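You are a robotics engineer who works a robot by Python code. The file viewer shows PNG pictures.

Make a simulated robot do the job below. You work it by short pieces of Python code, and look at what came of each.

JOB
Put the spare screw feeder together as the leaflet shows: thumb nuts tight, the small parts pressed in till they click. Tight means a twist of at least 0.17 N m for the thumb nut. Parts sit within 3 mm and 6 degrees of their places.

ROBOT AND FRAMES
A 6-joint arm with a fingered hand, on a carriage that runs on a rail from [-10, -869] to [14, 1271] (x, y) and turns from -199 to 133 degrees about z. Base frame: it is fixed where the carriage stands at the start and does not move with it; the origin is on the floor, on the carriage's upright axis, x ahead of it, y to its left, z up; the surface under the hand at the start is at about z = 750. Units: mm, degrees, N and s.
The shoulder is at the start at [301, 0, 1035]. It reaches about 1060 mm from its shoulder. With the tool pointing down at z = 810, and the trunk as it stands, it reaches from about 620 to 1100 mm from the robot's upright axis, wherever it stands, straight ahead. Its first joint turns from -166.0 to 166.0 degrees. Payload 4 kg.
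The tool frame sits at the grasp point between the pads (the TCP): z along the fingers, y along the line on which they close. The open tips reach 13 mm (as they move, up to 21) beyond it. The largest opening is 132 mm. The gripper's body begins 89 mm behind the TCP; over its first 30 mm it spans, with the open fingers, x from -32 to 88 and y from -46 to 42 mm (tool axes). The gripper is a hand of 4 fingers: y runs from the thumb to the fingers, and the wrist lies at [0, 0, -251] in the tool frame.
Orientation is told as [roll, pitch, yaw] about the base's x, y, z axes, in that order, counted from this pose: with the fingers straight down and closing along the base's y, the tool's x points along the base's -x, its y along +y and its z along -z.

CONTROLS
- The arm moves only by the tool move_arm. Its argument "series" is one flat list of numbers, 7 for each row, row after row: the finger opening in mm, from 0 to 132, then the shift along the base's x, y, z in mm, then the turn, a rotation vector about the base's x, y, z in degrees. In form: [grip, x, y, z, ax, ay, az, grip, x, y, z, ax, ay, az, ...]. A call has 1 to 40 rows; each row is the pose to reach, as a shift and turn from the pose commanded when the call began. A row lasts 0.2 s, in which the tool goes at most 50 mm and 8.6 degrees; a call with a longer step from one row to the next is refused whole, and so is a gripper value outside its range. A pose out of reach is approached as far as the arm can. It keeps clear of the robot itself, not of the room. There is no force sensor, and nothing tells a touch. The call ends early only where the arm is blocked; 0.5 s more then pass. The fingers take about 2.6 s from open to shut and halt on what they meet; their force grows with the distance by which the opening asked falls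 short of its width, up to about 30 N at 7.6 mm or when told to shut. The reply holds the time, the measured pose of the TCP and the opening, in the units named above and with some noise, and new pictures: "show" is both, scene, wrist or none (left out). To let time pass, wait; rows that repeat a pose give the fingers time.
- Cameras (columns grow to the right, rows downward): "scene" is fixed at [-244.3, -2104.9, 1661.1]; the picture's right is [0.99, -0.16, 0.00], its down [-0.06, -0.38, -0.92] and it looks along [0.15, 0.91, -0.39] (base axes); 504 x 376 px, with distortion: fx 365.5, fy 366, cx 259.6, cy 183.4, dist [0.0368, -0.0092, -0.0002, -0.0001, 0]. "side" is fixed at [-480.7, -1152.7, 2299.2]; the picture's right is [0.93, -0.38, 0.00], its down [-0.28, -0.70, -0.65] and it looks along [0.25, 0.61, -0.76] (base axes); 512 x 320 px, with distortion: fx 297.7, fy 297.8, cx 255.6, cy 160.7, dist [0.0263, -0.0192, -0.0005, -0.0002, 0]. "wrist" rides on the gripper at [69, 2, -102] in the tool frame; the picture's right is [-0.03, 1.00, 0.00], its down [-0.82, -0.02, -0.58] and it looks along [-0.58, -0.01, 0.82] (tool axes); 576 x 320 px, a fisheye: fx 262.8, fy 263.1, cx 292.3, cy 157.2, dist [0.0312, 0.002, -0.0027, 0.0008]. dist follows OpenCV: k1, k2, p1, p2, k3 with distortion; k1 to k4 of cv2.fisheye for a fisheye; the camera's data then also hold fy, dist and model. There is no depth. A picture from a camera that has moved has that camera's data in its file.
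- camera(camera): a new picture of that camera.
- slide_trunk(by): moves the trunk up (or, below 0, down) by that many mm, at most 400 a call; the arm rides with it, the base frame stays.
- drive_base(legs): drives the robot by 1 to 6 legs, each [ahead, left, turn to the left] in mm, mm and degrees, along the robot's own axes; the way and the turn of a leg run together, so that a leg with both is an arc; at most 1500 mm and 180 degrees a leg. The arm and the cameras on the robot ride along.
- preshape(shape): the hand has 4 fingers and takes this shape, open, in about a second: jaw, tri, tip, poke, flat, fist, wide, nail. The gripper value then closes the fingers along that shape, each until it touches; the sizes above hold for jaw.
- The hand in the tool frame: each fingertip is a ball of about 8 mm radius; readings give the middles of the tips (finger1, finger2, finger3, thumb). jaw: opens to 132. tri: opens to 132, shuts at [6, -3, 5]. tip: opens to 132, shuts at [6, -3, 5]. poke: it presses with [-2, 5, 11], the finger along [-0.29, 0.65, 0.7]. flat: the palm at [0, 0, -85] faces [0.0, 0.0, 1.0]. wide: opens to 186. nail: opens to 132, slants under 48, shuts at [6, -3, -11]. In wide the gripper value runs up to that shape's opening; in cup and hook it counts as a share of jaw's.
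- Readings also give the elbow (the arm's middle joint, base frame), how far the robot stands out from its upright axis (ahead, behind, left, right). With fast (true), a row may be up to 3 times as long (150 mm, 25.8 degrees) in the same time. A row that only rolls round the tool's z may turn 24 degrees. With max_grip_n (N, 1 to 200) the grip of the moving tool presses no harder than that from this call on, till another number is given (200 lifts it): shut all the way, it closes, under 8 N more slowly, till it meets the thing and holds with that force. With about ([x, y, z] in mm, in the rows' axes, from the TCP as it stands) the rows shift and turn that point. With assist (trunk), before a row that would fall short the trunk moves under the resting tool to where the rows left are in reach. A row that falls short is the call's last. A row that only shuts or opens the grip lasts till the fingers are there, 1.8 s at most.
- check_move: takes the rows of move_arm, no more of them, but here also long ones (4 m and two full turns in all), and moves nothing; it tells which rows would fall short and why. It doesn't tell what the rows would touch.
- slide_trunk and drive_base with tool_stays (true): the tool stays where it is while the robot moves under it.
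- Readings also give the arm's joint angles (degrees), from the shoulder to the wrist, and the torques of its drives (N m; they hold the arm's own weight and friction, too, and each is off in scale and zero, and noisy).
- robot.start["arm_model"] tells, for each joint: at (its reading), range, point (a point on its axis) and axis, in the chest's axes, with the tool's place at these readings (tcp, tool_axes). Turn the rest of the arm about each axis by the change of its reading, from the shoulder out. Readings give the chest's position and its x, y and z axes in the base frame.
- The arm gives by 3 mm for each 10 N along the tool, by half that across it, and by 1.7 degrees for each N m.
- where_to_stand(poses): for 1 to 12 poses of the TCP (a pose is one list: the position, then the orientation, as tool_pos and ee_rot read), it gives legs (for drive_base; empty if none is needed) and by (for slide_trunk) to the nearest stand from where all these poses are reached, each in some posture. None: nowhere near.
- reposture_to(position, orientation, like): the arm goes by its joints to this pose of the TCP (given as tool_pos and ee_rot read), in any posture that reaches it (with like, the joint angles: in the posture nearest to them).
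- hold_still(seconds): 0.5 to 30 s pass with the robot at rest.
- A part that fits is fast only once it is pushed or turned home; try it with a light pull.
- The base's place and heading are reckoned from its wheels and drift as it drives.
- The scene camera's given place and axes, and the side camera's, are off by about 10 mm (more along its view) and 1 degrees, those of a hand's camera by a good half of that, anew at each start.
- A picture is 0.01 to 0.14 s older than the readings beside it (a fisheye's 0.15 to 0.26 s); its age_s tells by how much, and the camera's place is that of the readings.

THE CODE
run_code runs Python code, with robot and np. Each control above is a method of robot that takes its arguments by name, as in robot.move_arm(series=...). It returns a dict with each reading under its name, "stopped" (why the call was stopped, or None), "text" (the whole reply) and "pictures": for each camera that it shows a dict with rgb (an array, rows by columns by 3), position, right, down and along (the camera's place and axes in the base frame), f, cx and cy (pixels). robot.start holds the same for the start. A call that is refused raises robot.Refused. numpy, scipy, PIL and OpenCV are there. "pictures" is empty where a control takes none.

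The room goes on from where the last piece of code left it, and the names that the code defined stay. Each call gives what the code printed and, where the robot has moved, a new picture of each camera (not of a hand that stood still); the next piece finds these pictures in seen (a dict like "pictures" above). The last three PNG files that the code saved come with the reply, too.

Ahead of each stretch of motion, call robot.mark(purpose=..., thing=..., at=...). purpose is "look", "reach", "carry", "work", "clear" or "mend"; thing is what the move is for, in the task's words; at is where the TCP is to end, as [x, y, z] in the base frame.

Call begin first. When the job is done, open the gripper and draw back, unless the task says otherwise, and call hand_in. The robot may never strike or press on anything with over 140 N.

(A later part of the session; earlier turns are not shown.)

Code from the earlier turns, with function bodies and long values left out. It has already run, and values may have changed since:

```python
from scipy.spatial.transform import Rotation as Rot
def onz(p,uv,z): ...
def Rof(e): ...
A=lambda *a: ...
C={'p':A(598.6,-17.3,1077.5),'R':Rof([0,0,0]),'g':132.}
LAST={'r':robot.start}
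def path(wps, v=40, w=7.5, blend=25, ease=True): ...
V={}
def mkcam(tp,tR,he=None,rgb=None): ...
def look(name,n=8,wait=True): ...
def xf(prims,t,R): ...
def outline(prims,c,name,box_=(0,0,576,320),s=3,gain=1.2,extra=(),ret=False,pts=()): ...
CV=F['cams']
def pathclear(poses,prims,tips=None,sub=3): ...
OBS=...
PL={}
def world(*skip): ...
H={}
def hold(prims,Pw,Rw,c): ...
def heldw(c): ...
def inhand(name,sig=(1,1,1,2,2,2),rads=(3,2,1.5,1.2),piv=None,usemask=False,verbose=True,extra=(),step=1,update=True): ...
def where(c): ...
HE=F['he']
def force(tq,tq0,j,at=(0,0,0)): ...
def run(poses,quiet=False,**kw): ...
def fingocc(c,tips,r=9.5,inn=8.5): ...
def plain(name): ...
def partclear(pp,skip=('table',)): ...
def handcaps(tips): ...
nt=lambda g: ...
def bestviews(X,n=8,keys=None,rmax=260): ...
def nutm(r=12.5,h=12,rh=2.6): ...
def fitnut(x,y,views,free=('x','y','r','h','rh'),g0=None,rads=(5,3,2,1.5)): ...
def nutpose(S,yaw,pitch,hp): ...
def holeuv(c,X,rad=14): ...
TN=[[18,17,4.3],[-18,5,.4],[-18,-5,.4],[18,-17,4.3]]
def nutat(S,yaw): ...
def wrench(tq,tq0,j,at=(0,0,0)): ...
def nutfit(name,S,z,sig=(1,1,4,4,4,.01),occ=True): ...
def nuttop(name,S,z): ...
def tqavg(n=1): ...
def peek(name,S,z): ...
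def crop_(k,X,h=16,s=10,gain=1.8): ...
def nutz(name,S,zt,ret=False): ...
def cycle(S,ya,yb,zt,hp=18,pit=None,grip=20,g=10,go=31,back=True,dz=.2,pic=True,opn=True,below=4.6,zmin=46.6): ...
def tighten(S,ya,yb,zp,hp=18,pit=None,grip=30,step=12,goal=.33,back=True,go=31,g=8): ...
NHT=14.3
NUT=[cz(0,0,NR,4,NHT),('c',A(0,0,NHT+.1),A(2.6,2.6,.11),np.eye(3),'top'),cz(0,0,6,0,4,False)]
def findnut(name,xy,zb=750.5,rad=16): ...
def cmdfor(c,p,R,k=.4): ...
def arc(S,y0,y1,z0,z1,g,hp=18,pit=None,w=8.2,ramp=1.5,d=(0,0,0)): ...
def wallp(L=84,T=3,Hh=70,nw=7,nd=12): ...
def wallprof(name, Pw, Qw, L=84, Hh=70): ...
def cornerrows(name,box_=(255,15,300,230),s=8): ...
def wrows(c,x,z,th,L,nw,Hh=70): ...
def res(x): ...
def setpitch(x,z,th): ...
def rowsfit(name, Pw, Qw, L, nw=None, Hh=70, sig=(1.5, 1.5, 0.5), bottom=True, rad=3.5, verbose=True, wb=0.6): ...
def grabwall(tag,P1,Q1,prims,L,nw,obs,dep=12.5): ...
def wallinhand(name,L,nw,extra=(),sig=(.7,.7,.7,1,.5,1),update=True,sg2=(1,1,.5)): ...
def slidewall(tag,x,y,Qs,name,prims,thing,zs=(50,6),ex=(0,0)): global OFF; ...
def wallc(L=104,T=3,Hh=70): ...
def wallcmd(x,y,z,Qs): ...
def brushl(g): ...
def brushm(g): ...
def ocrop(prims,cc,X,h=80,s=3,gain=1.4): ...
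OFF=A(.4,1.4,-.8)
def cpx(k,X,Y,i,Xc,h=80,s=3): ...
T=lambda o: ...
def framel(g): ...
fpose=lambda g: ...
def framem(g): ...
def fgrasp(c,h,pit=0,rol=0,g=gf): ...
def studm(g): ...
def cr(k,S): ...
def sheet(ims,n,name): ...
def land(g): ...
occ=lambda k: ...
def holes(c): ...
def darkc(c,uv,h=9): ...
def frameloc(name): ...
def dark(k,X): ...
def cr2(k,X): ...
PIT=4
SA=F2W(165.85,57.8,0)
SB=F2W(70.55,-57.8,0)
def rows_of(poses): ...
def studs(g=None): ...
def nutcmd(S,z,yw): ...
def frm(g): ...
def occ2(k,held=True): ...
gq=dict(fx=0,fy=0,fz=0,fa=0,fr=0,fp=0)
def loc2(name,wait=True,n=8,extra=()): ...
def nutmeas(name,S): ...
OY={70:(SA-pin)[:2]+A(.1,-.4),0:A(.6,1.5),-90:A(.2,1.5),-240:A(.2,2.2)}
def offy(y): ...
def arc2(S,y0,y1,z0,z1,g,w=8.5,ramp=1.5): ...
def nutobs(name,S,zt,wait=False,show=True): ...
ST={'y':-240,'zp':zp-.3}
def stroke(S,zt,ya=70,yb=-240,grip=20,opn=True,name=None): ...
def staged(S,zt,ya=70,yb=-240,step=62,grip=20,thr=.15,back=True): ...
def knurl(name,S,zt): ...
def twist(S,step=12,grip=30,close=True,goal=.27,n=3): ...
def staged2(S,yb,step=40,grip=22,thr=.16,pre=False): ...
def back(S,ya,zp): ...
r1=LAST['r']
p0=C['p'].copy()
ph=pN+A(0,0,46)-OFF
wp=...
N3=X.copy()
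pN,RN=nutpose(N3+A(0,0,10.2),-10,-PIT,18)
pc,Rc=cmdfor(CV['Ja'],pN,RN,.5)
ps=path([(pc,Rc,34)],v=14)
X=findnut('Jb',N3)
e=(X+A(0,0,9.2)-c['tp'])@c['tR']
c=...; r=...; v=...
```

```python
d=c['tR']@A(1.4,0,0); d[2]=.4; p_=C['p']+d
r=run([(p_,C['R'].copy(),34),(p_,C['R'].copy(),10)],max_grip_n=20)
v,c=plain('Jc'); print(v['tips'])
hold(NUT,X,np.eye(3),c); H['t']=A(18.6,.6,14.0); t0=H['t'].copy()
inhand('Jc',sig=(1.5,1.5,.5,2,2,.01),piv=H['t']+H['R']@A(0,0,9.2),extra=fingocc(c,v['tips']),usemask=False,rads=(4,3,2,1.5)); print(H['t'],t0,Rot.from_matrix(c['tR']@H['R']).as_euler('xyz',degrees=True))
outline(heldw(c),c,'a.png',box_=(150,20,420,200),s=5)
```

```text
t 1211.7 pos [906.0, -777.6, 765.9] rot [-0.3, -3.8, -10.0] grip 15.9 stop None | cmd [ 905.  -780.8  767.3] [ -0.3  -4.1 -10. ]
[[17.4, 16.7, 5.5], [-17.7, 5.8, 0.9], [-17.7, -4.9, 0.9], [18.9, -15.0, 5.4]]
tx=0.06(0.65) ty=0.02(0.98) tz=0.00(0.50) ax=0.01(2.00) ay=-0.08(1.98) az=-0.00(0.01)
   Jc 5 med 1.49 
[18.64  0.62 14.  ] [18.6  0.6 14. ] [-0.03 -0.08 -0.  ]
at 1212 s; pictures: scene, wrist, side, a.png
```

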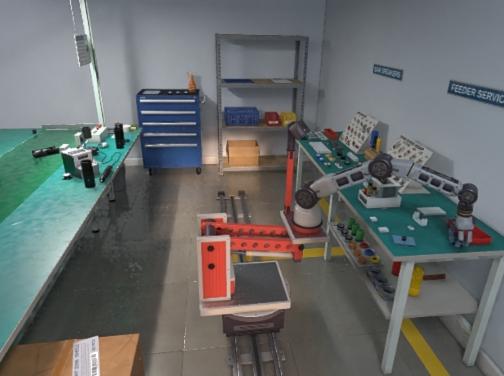

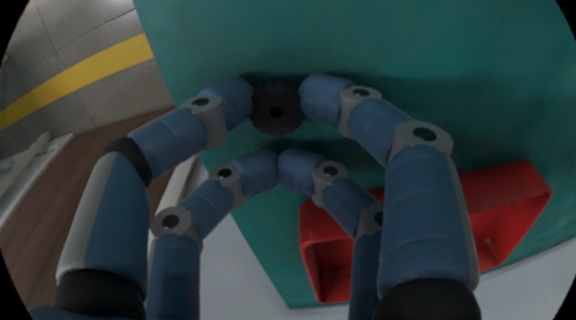

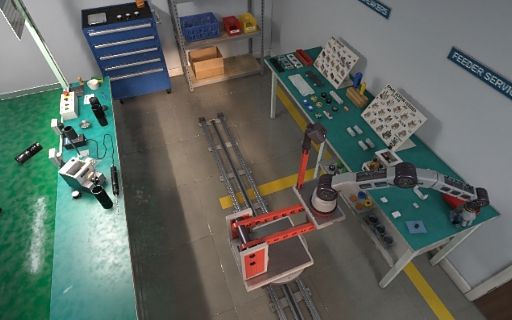

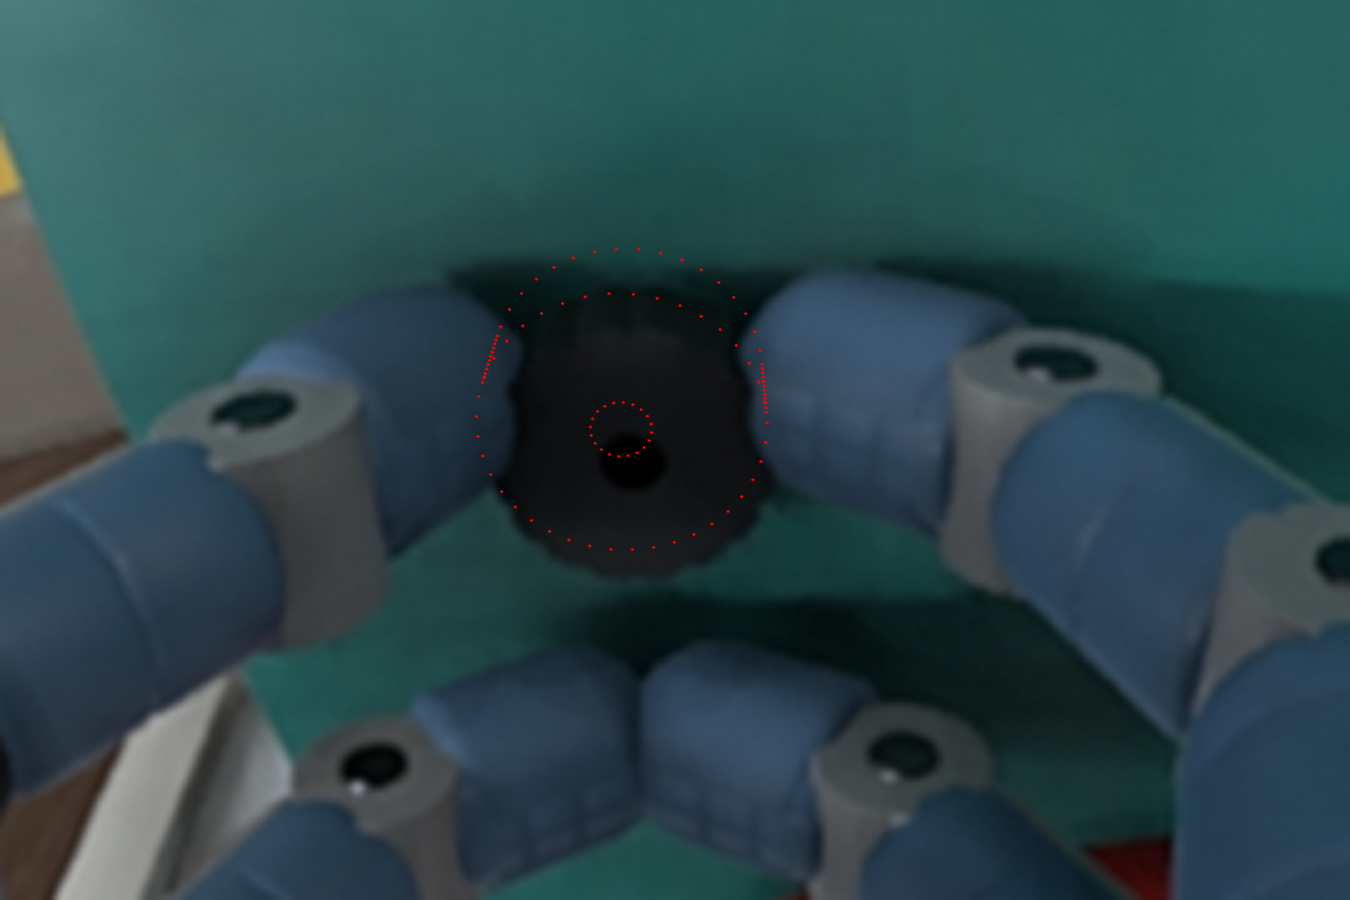

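```python
def nutin(name,zb=None):
    c=CV[name]; P,Q=where(c); top=P+Q@A(0,0,NHT); X=onz(c,holeuv(c,top,12),top[2]); H['t']=H['t']+(X-top)@c['tR']
    inhand(name,sig=(1,1,.4,2,2,.01),piv=H['t']+H['R']@A(0,0,9.2),extra=fingocc(c,V[name]['tips']),usemask=False,rads=(2.5,2,1.5)); print(H['t'],(c['tR']@H['R'])[:,2])
nutin('Jc')
v2=look('Jd',wait=False); CV['Jd']=mkcam(CV['Jc']['tp'],CV['Jc']['tR'],HE,v2['rgb']); top=where(CV['Jc'])[0]+A(0,0,NHT)
print(holeuv(CV['Jc'],top),holeuv(CV['Jd'],top))
outline(heldw(c),c,'a.png',box_=(200,40,360,160),s=7,gain=2)
```

```text
tx=0.05(0.26) ty=-0.10(0.22) tz=0.00(0.38) ax=0.08(1.78) ay=-0.14(1.60) az=-0.00(0.01)
   Jc 36 med 0.31 
[15.37  1.34 14.23] [-0.  0.  1.]
[276.15 111.92] [276.19 111.95]
at 1212 s; pictures: a.png
```

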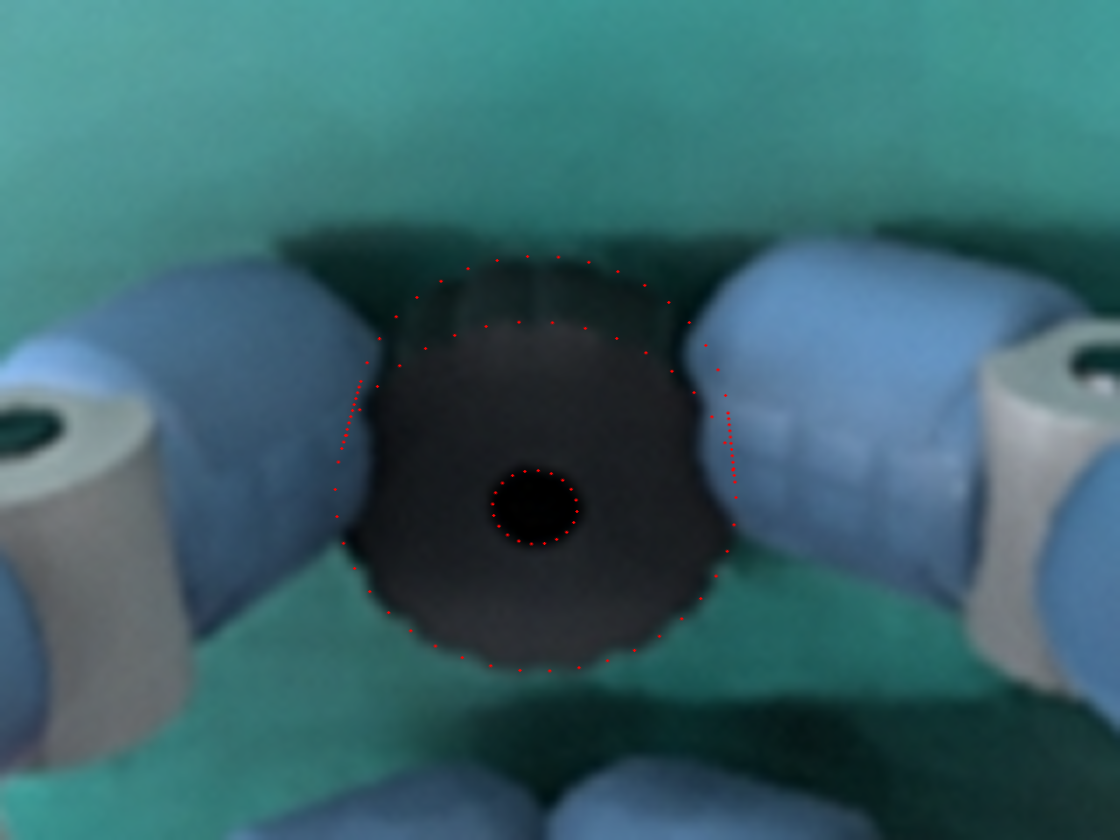

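```python
OBS.pop('n3')
robot.mark(purpose='carry',thing='thumb nut',at=list(nutcmd(SB,80,70)[0]))
r=run(path([(C['p']+A(0,0,10),None,10)],v=8)); v,c=plain('Je'); top=where(c)[0]+A(0,0,NHT)
print(holeuv(c,top),v['tips']); nutin('Je')
outline(heldw(c),c,'a.png',box_=(200,40,360,160),s=7,gain=2)
```

```text
t 1213.3 pos [906.1, -778.6, 777.9] rot [-0.3, -3.8, -10.0] grip 15.8 stop None | cmd [ 905.  -780.8  777.3] [ -0.3  -4.1 -10. ]
[276.16 111.94] [[17.4, 16.7, 5.5], [-17.7, 5.8, 0.9], [-17.7, -4.9, 0.9], [18.9, -15.0, 5.4]]
tx=0.08(0.30) ty=-0.09(0.23) tz=-0.00(0.39) ax=0.01(1.82) ay=-0.10(1.71) az=-0.00(0.01)
   Je 27 med 0.4 
[15.35  1.35 14.23] [-0.01  0.    1.  ]
at 1214 s; pictures: scene, wrist, side, a.png
```

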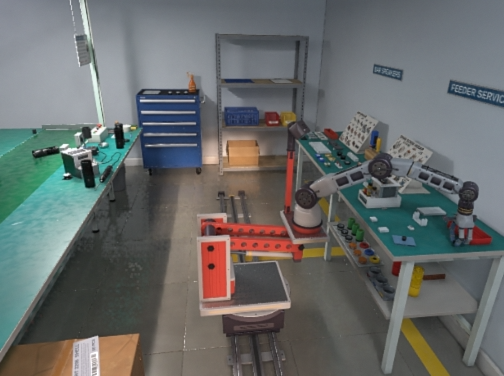

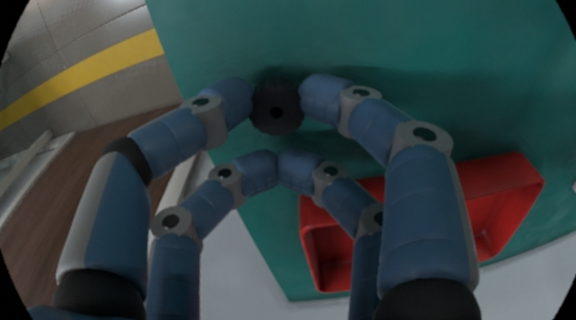

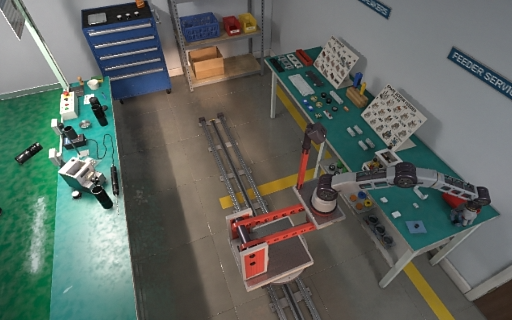

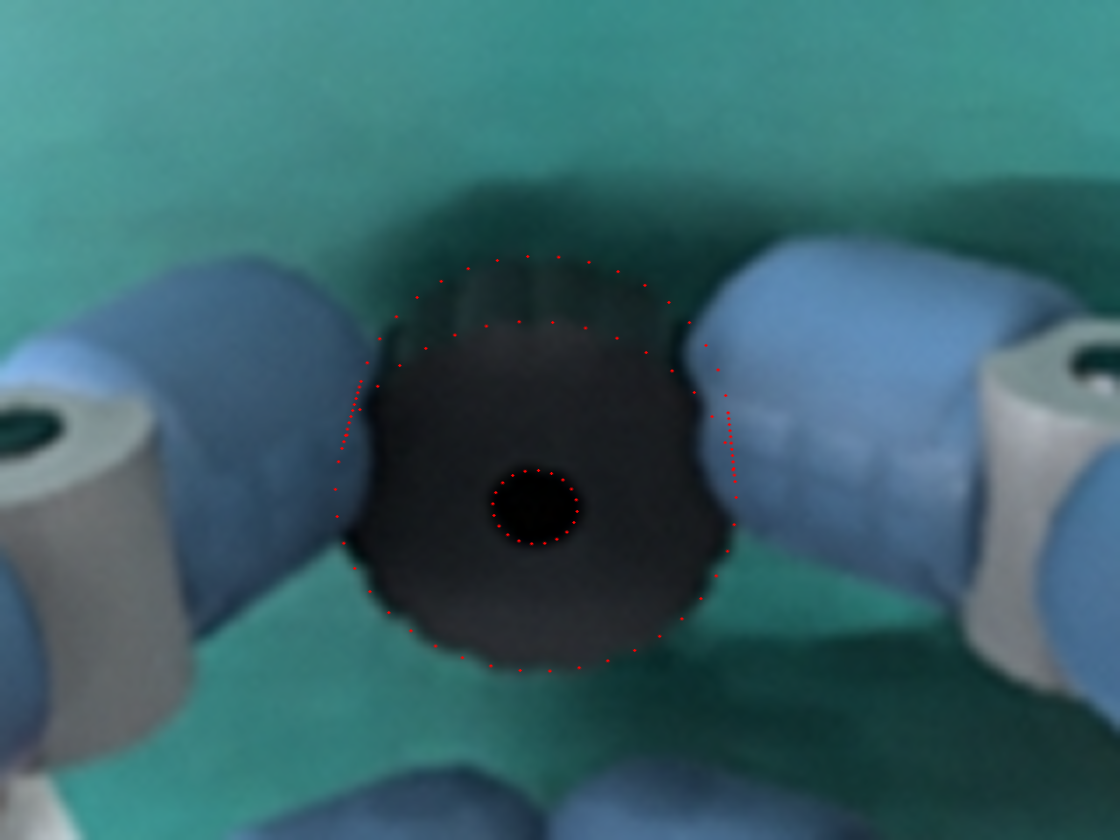

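```python
def nutcmd(S,z,yw):
    Rr=Rof([0,-PIT,yw]); return S+A(0,0,z)-Rr@H['t']-offy(yw),Rr
OY[70]=A(.5,2.3)
ph,Rh=nutcmd(SB,96,70); print((Rh@H['R'])[:,2])
wp=[(C['p']+A(-4,8,40),None,10),(A(800,-560,915),Rof([0,-PIT,30]),10),(ph+A(10,-35,20),Rof([0,-PIT,66]),10),(ph,Rh,10)]
ps=path(wp,v=34,blend=12); print(partclear(ps),pathclear(ps,world(),TN))
r=run(ps,max_grip_n=20); TQ=r['joint torques']
v,c,d=nutmeas('Jf',SB); TQ=v['tq']; outline(frm(gq)+heldw(c)+PL['nutC'],c,'b.png',s=3)
```

```text
[-0.   -0.01  1.  ]
[62, 65, 79, 95, 110, 95, 87, 91, 102, 116, 126, 125, 98, 74, 52, 33, 15, 10] (np.float64(16.4), 'row', 0, 'of', 18, 'prim', array([930.,   0., 725.]), 'hand', array([18., 17.,  4.]))
t 1217.7 pos [720.2, -342.4, 922.8] rot [0.2, -3.9, 69.7] grip 16.1 stop None | cmd [ 719.7 -344.3  922.2] [ 0. -4. 70.]
Jf tool-cmd [ 0.5  1.4 -0.4] meas-cmd [0.48 1.59 0.75] in hand [14.63  1.15 14.27] 
 nut-stud [ 0.27 -0.21 96.4 ] axis [ 0.   -0.01  1.  ] force [-0.09 -0.05  0.41]
at 1218 s; pictures: scene, wrist, side, a.png, b.png
```

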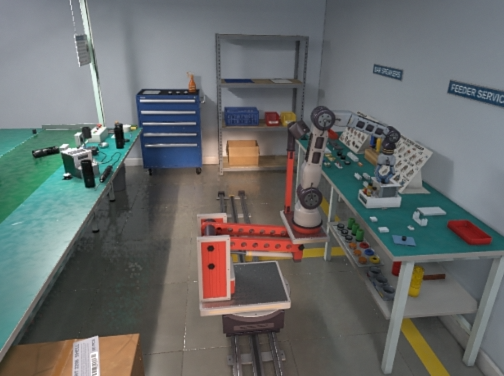

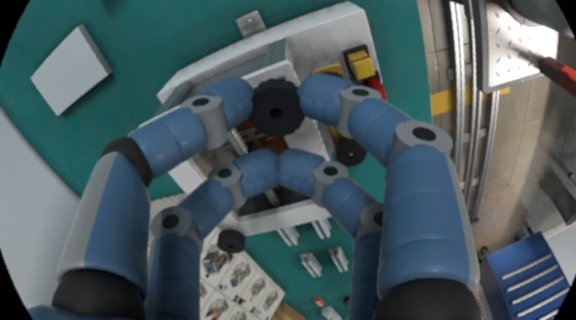

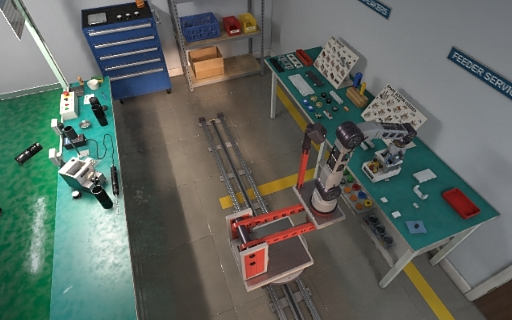

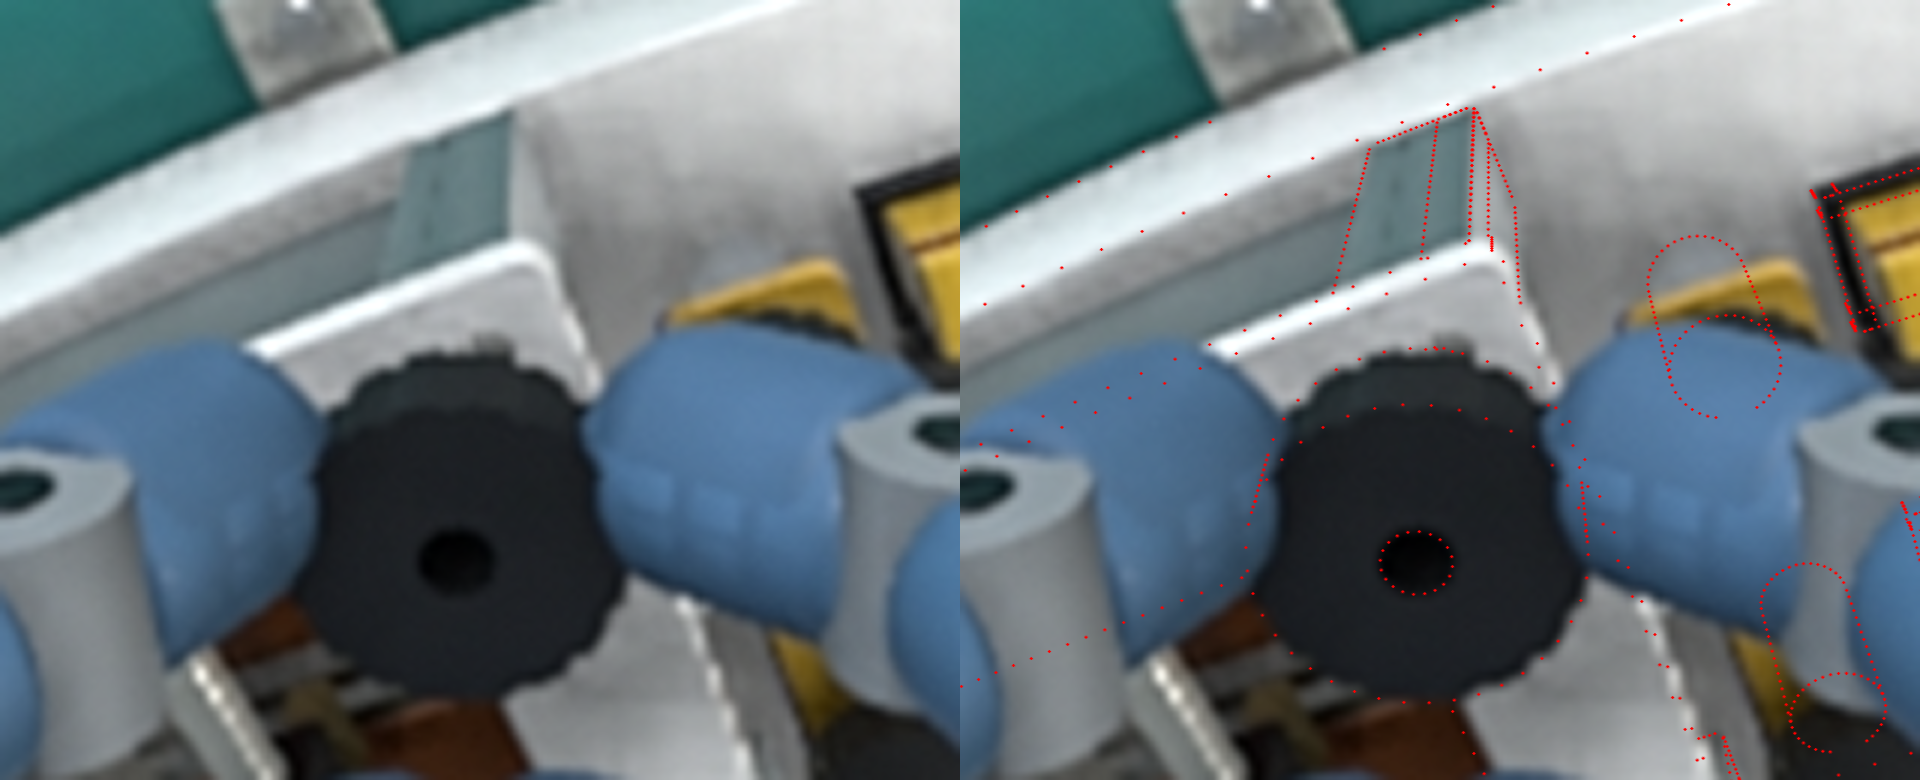

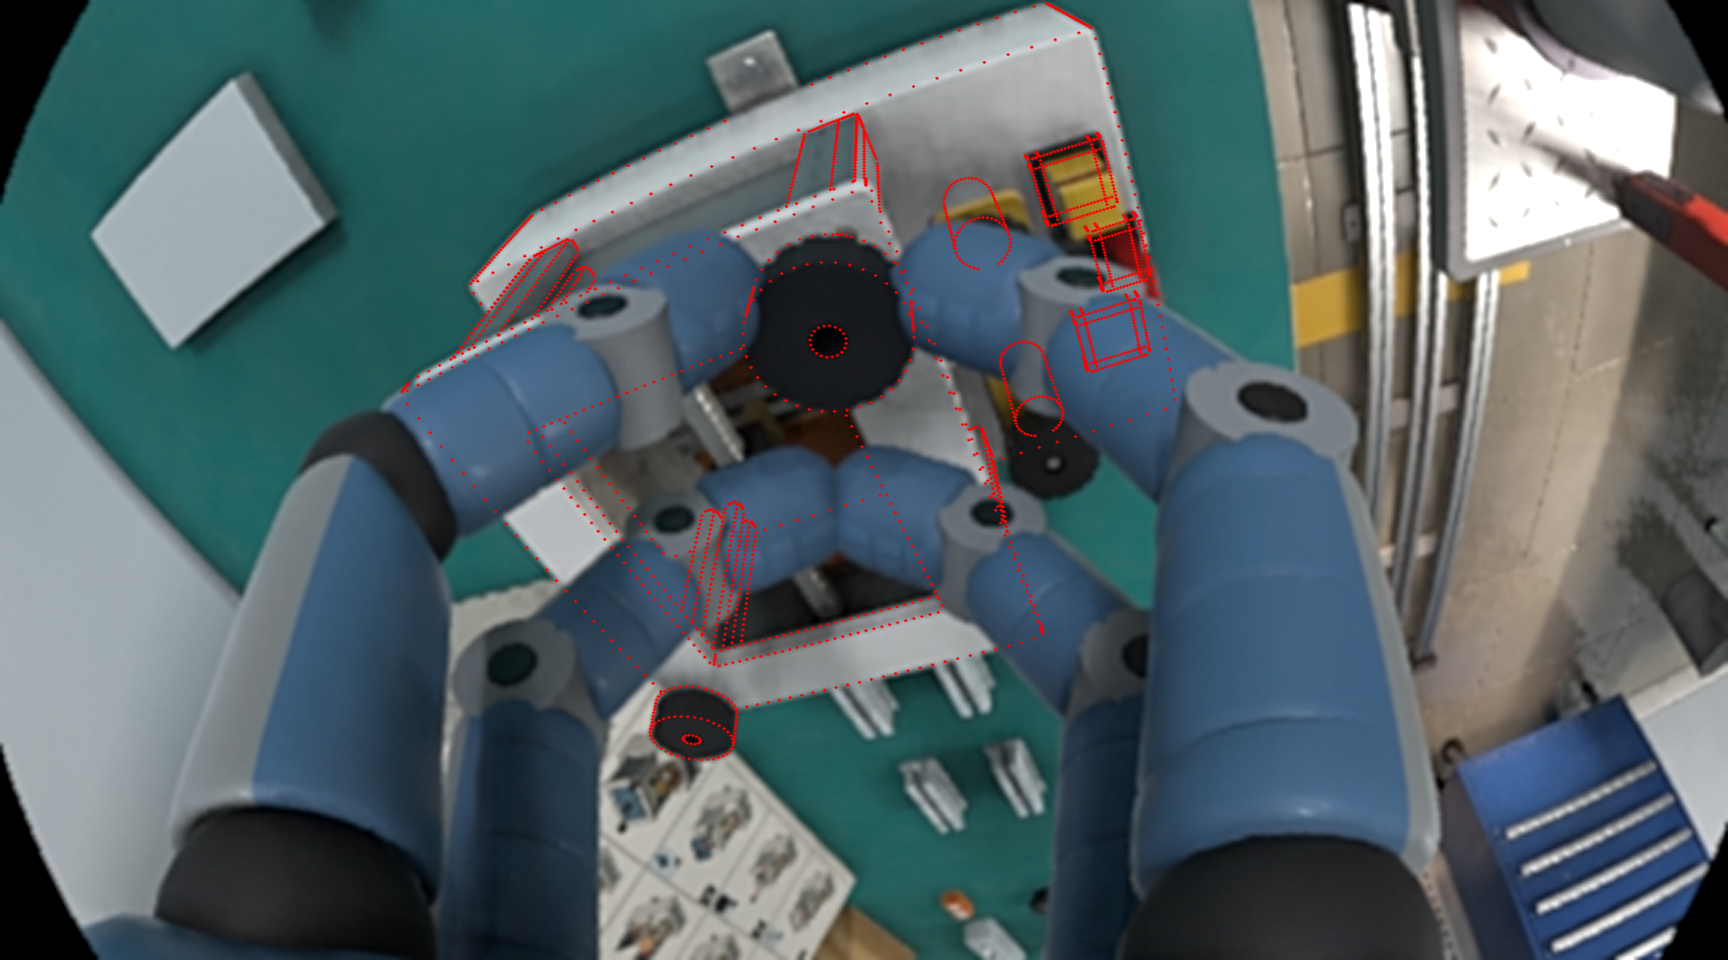

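```python
r=run(path([(C['p']+A(-.3,.1,-8.2),None,10)],v=5)); v,c,d=nutmeas('Jg',SB)
```

```text
t 1219.3 pos [720.5, -342.9, 913.4] rot [0.3, -4.0, 69.5] grip 16.1 stop None | cmd [ 719.4 -344.2  914. ] [ 0. -4. 70.]
Jg tool-cmd [ 0.79  1.17 -0.96] meas-cmd [ 1.08  1.29 -0.75] in hand [14.5   1.16 14.4 ] 
 nut-stud [ 0.3  -0.21 87.53] axis [ 0.   -0.02  1.  ] force [ 0.03 -0.03 -0.51]
at 1220 s; pictures: scene, wrist, side, a.png
```

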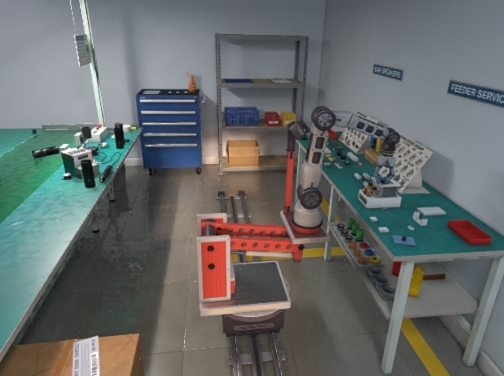

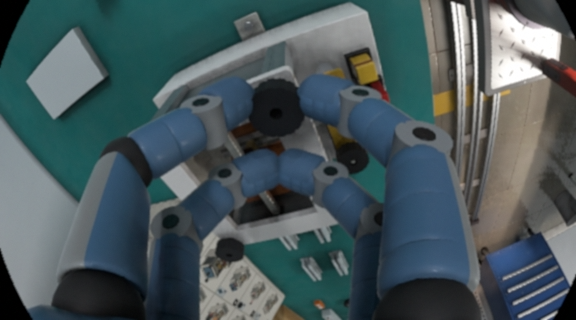

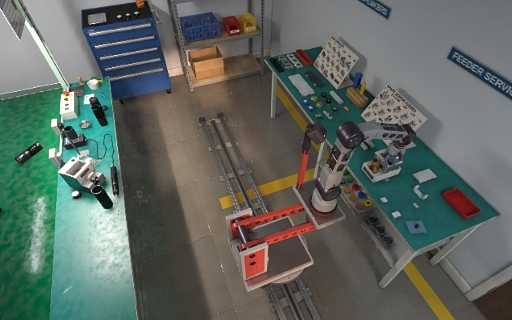

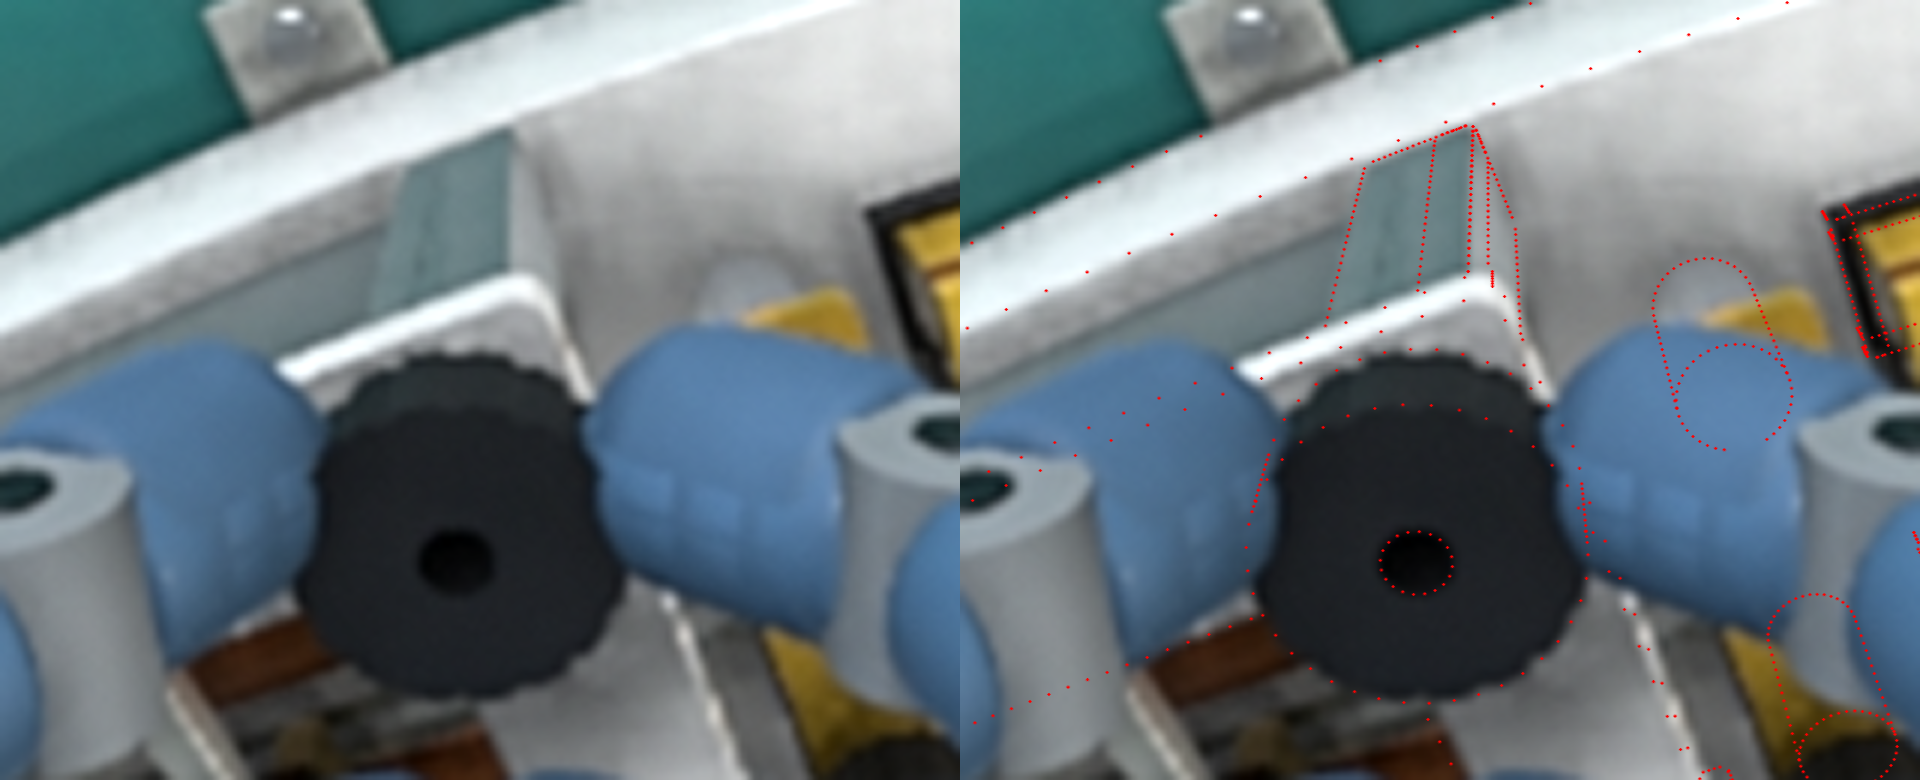

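```python
p1=C['p']+A(-.45,.05,-.6)
r=run(path([(p1,None,10),(p1+A(0,0,-4),None,10)],v=2.2,blend=.5))
F_=force(r['joint torques'],TQ,r['joint angles'],C['R']@H['t']); print(F_)
if F_[2]<2.5:
    r=run(path([(C['p']+A(np.clip(F_[0]/4,-.6,.6),np.clip(F_[1]/4,-.6,.6),-4.7),None,10)],v=2.2))
v,c,d=nutmeas('Jh',SB)
```

```text
t 1221.1 pos [720.1, -344.0, 909.2] rot [0.3, -4.0, 69.5] grip 16.2 stop None | cmd [ 719.  -344.1  909.4] [ 0. -4. 70.]
[-0.07  0.03  0.31]
t 1222.2 pos [720.2, -343.1, 903.5] rot [0.3, -4.0, 69.5] grip 16.0 stop None | cmd [ 719.  -344.1  904.7] [ 0. -4. 70.]
Jh tool-cmd [ 0.75  1.38 -0.59] meas-cmd [ 1.15  1.03 -1.15] in hand [13.87  1.24 14.43] 
 nut-stud [-0.04  0.67 78.61] axis [ 0.   -0.02  1.  ] force [0.42 0.12 0.19]
at 1223 s; pictures: scene, wrist, side, a.png
```

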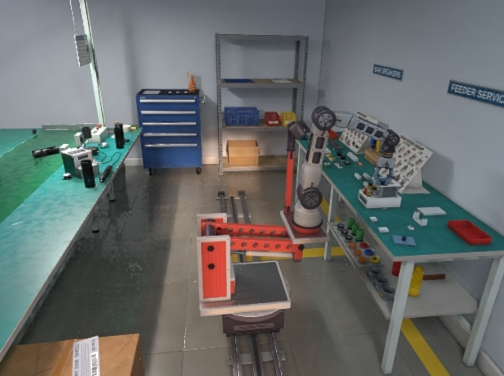

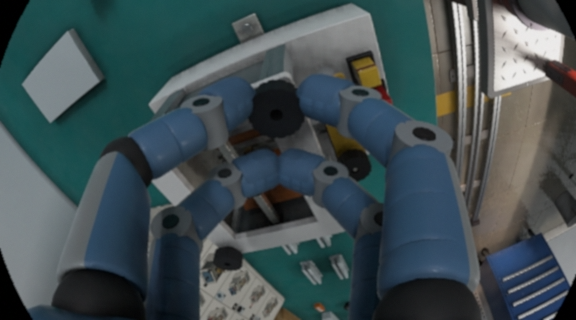

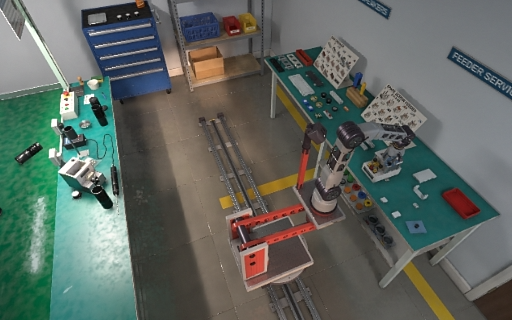

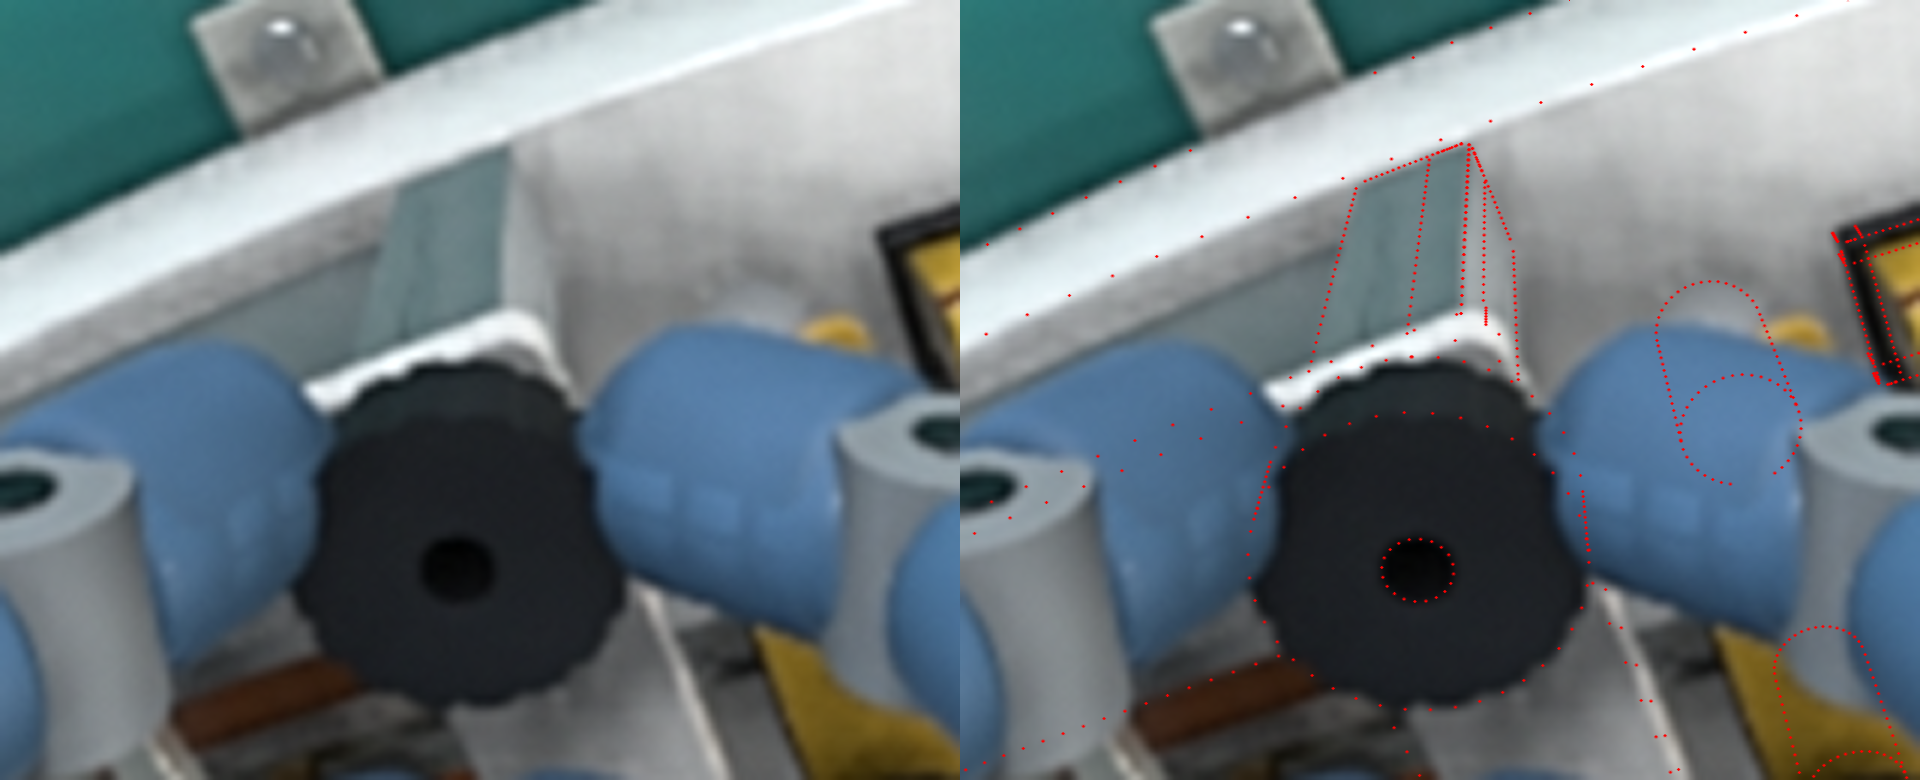

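```python
r=run(path([(C['p']+A(0,0,-1.3),None,10)],v=1.5)); print(force(r['joint torques'],TQ,r['joint angles'],C['R']@H['t'])); v,c,d=nutmeas('Ji',SB)
```

```text
t 1223.2 pos [720.1, -343.1, 903.1] rot [0.2, -4.0, 69.5] grip 16.0 stop None | cmd [ 719.  -344.1  903.4] [ 0. -4. 70.]
[0.6  0.32 1.06]
Ji tool-cmd [0.76 1.4  0.4 ] meas-cmd [ 1.15  1.03 -0.15] in hand [13.67  1.27 14.47] 
 nut-stud [ 0.01  0.87 78.3 ] axis [ 0.   -0.02  1.  ] force [0.36 0.1  1.49]
at 1224 s; pictures: scene, wrist, side, a.png
```

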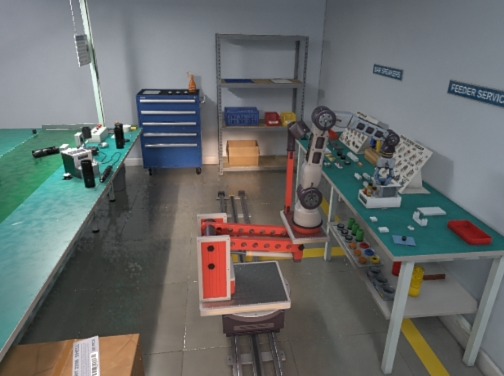

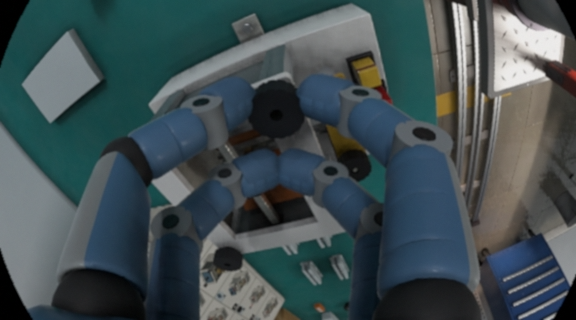

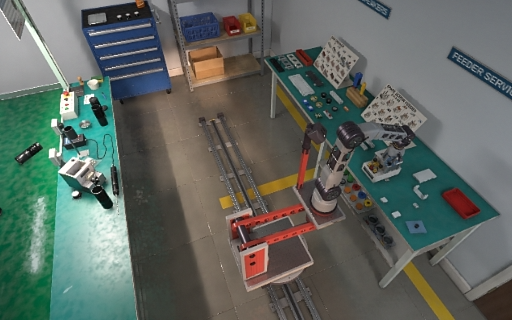

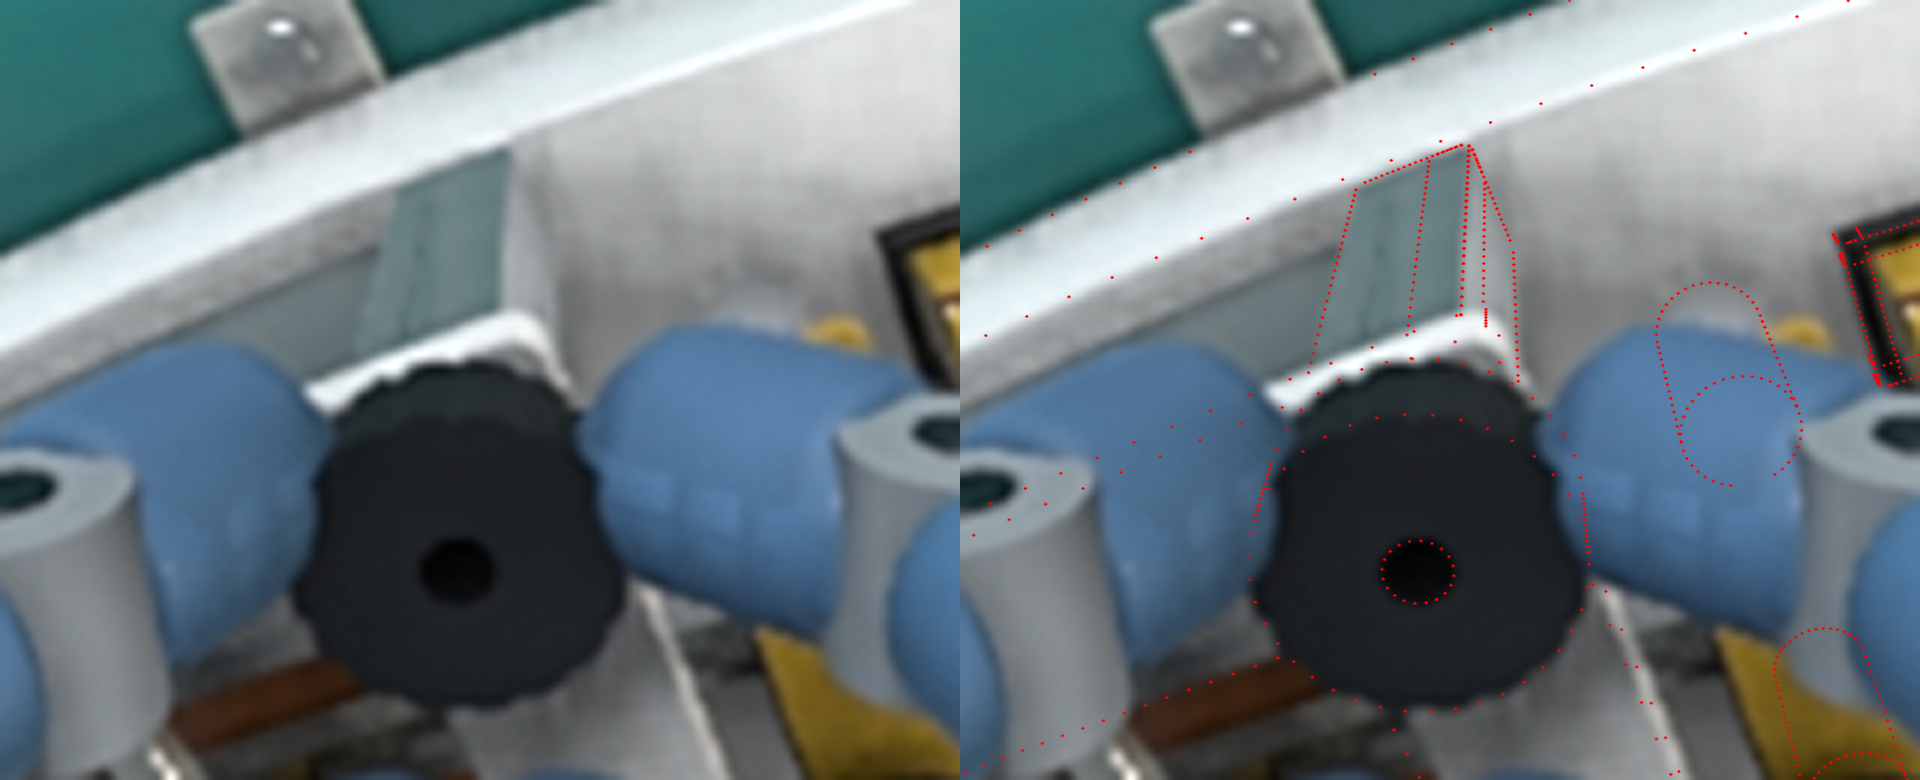

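```python
def arc2(S,y0,y1,z0,z1,g,w=8.5,ramp=1.5,c0=(18,0),c1=None):
    c1=c0 if c1 is None else c1
    tot=abs(y1-y0)/w; n=int(np.ceil(tot+ramp)); tt=np.linspace(0,n,n*20+1); vel=np.minimum(1,np.minimum(tt,n-tt)/ramp)
    s=np.concatenate([[0],np.cumsum((vel[1:]+vel[:-1])/2)]); s=(s/s[-1])[20::20]; out=[]
    for t in s:
        y=y0+(y1-y0)*t; R=Rof([0,-PIT,y]); cc=A(c0)+(A(c1)-A(c0))*min(1,t*8); out.append((S+A(0,0,z0+(z1-z0)*t)-R@A(*cc,4.5)-offy(y),R,g))
    return out
CC=(13.3,1.0); pin=C['p']+C['R']@A(*CC,4.5); print(pin-SB)
OY={70:A(.7,1.2),0:A(.6,1.0),-90:A(.3,1.4),-180:A(.5,1.9),-250:A(.6,2.0)}
zp=(pin-SB)[2]+OFF[2]; ps=arc2(SB,70,-244,zp-.2,zp-.7,10,c0=CC); print(zp,len(ps),ps[0][0]-C['p'],pathclear([(p+OFF,R,g) for p,R,g in ps],world(),TN)); print(robot.check_move(series=rows_of(ps))['text'][:100])
```

```text
[-0.47 -0.98 87.85]
87.04882363079214 39 [ 0.35 -0.49 -0.2 ] (np.float64(2.4), 'row', 35, 'of', 39, 'prim', array([ 762., -354.,  883.]), 'hand', array([ 18., -17.,   4.]))
every row is in reach
fingertips at the last pose, as now bent (base frame): [[702.0, -367.0, 897.0]
at 1224 s; pictures: scene, wrist, side
```

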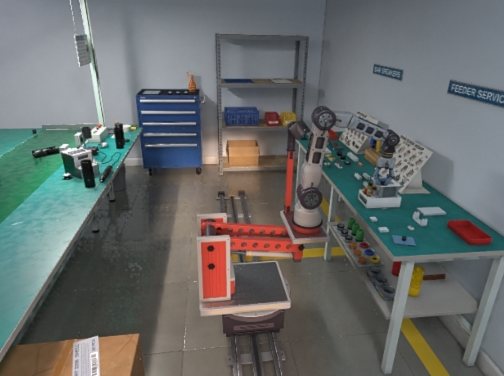

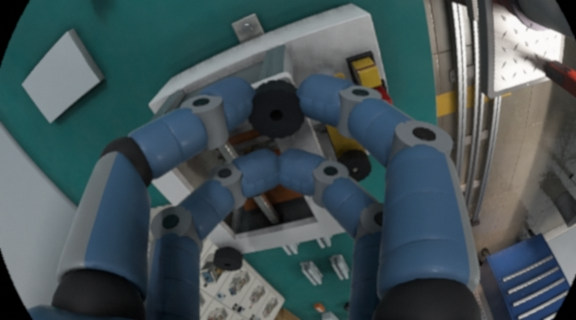

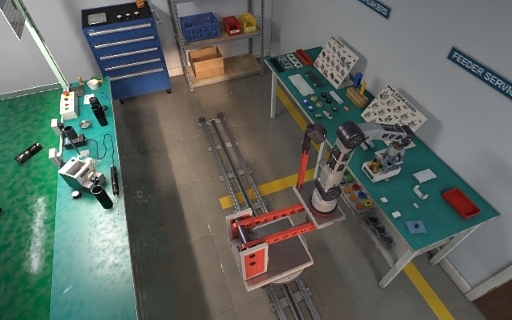

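```python
robot.mark(purpose='work',thing='thumb nut',at=list(ps[-1][0]))
r1=run(ps,max_grip_n=20,check=False); print(r1['fingertips']); H.clear()
r=run([(C['p'].copy(),C['R'].copy(),34)],check=False,quiet=True)
print(wrench(r1['joint torques'],r['joint torques'],r['joint angles'],SB+A(0,0,86)-C['p']))
zt=nutobs('Jj',SB,92.3); ST.update(y=-244,zp=zp-.7)
```

```text
t 1231.8 pos [710.7, -343.2, 902.9] rot [-0.1, -3.9, 115.8] grip 15.9 stop None | cmd [ 708.7 -344.9  902.7] [  0.  -4. 116.]
[[17.8, 15.9, 4.4], [-17.7, 5.8, 0.9], [-17.7, -4.9, 0.9], [17.6, -16.0, 5.1]]
[ 3.04 -2.22  0.81  0.03 -0.01  0.05]
Jj tool-cmd [-0.59  2.25 -0.28] meas-cmd [1.11 2.29 0.45] nut [-0.14  0.03 78.91] nut in tool [13.87  0.14  3.12]
at 1233 s; pictures: scene, wrist, side, a.png
```

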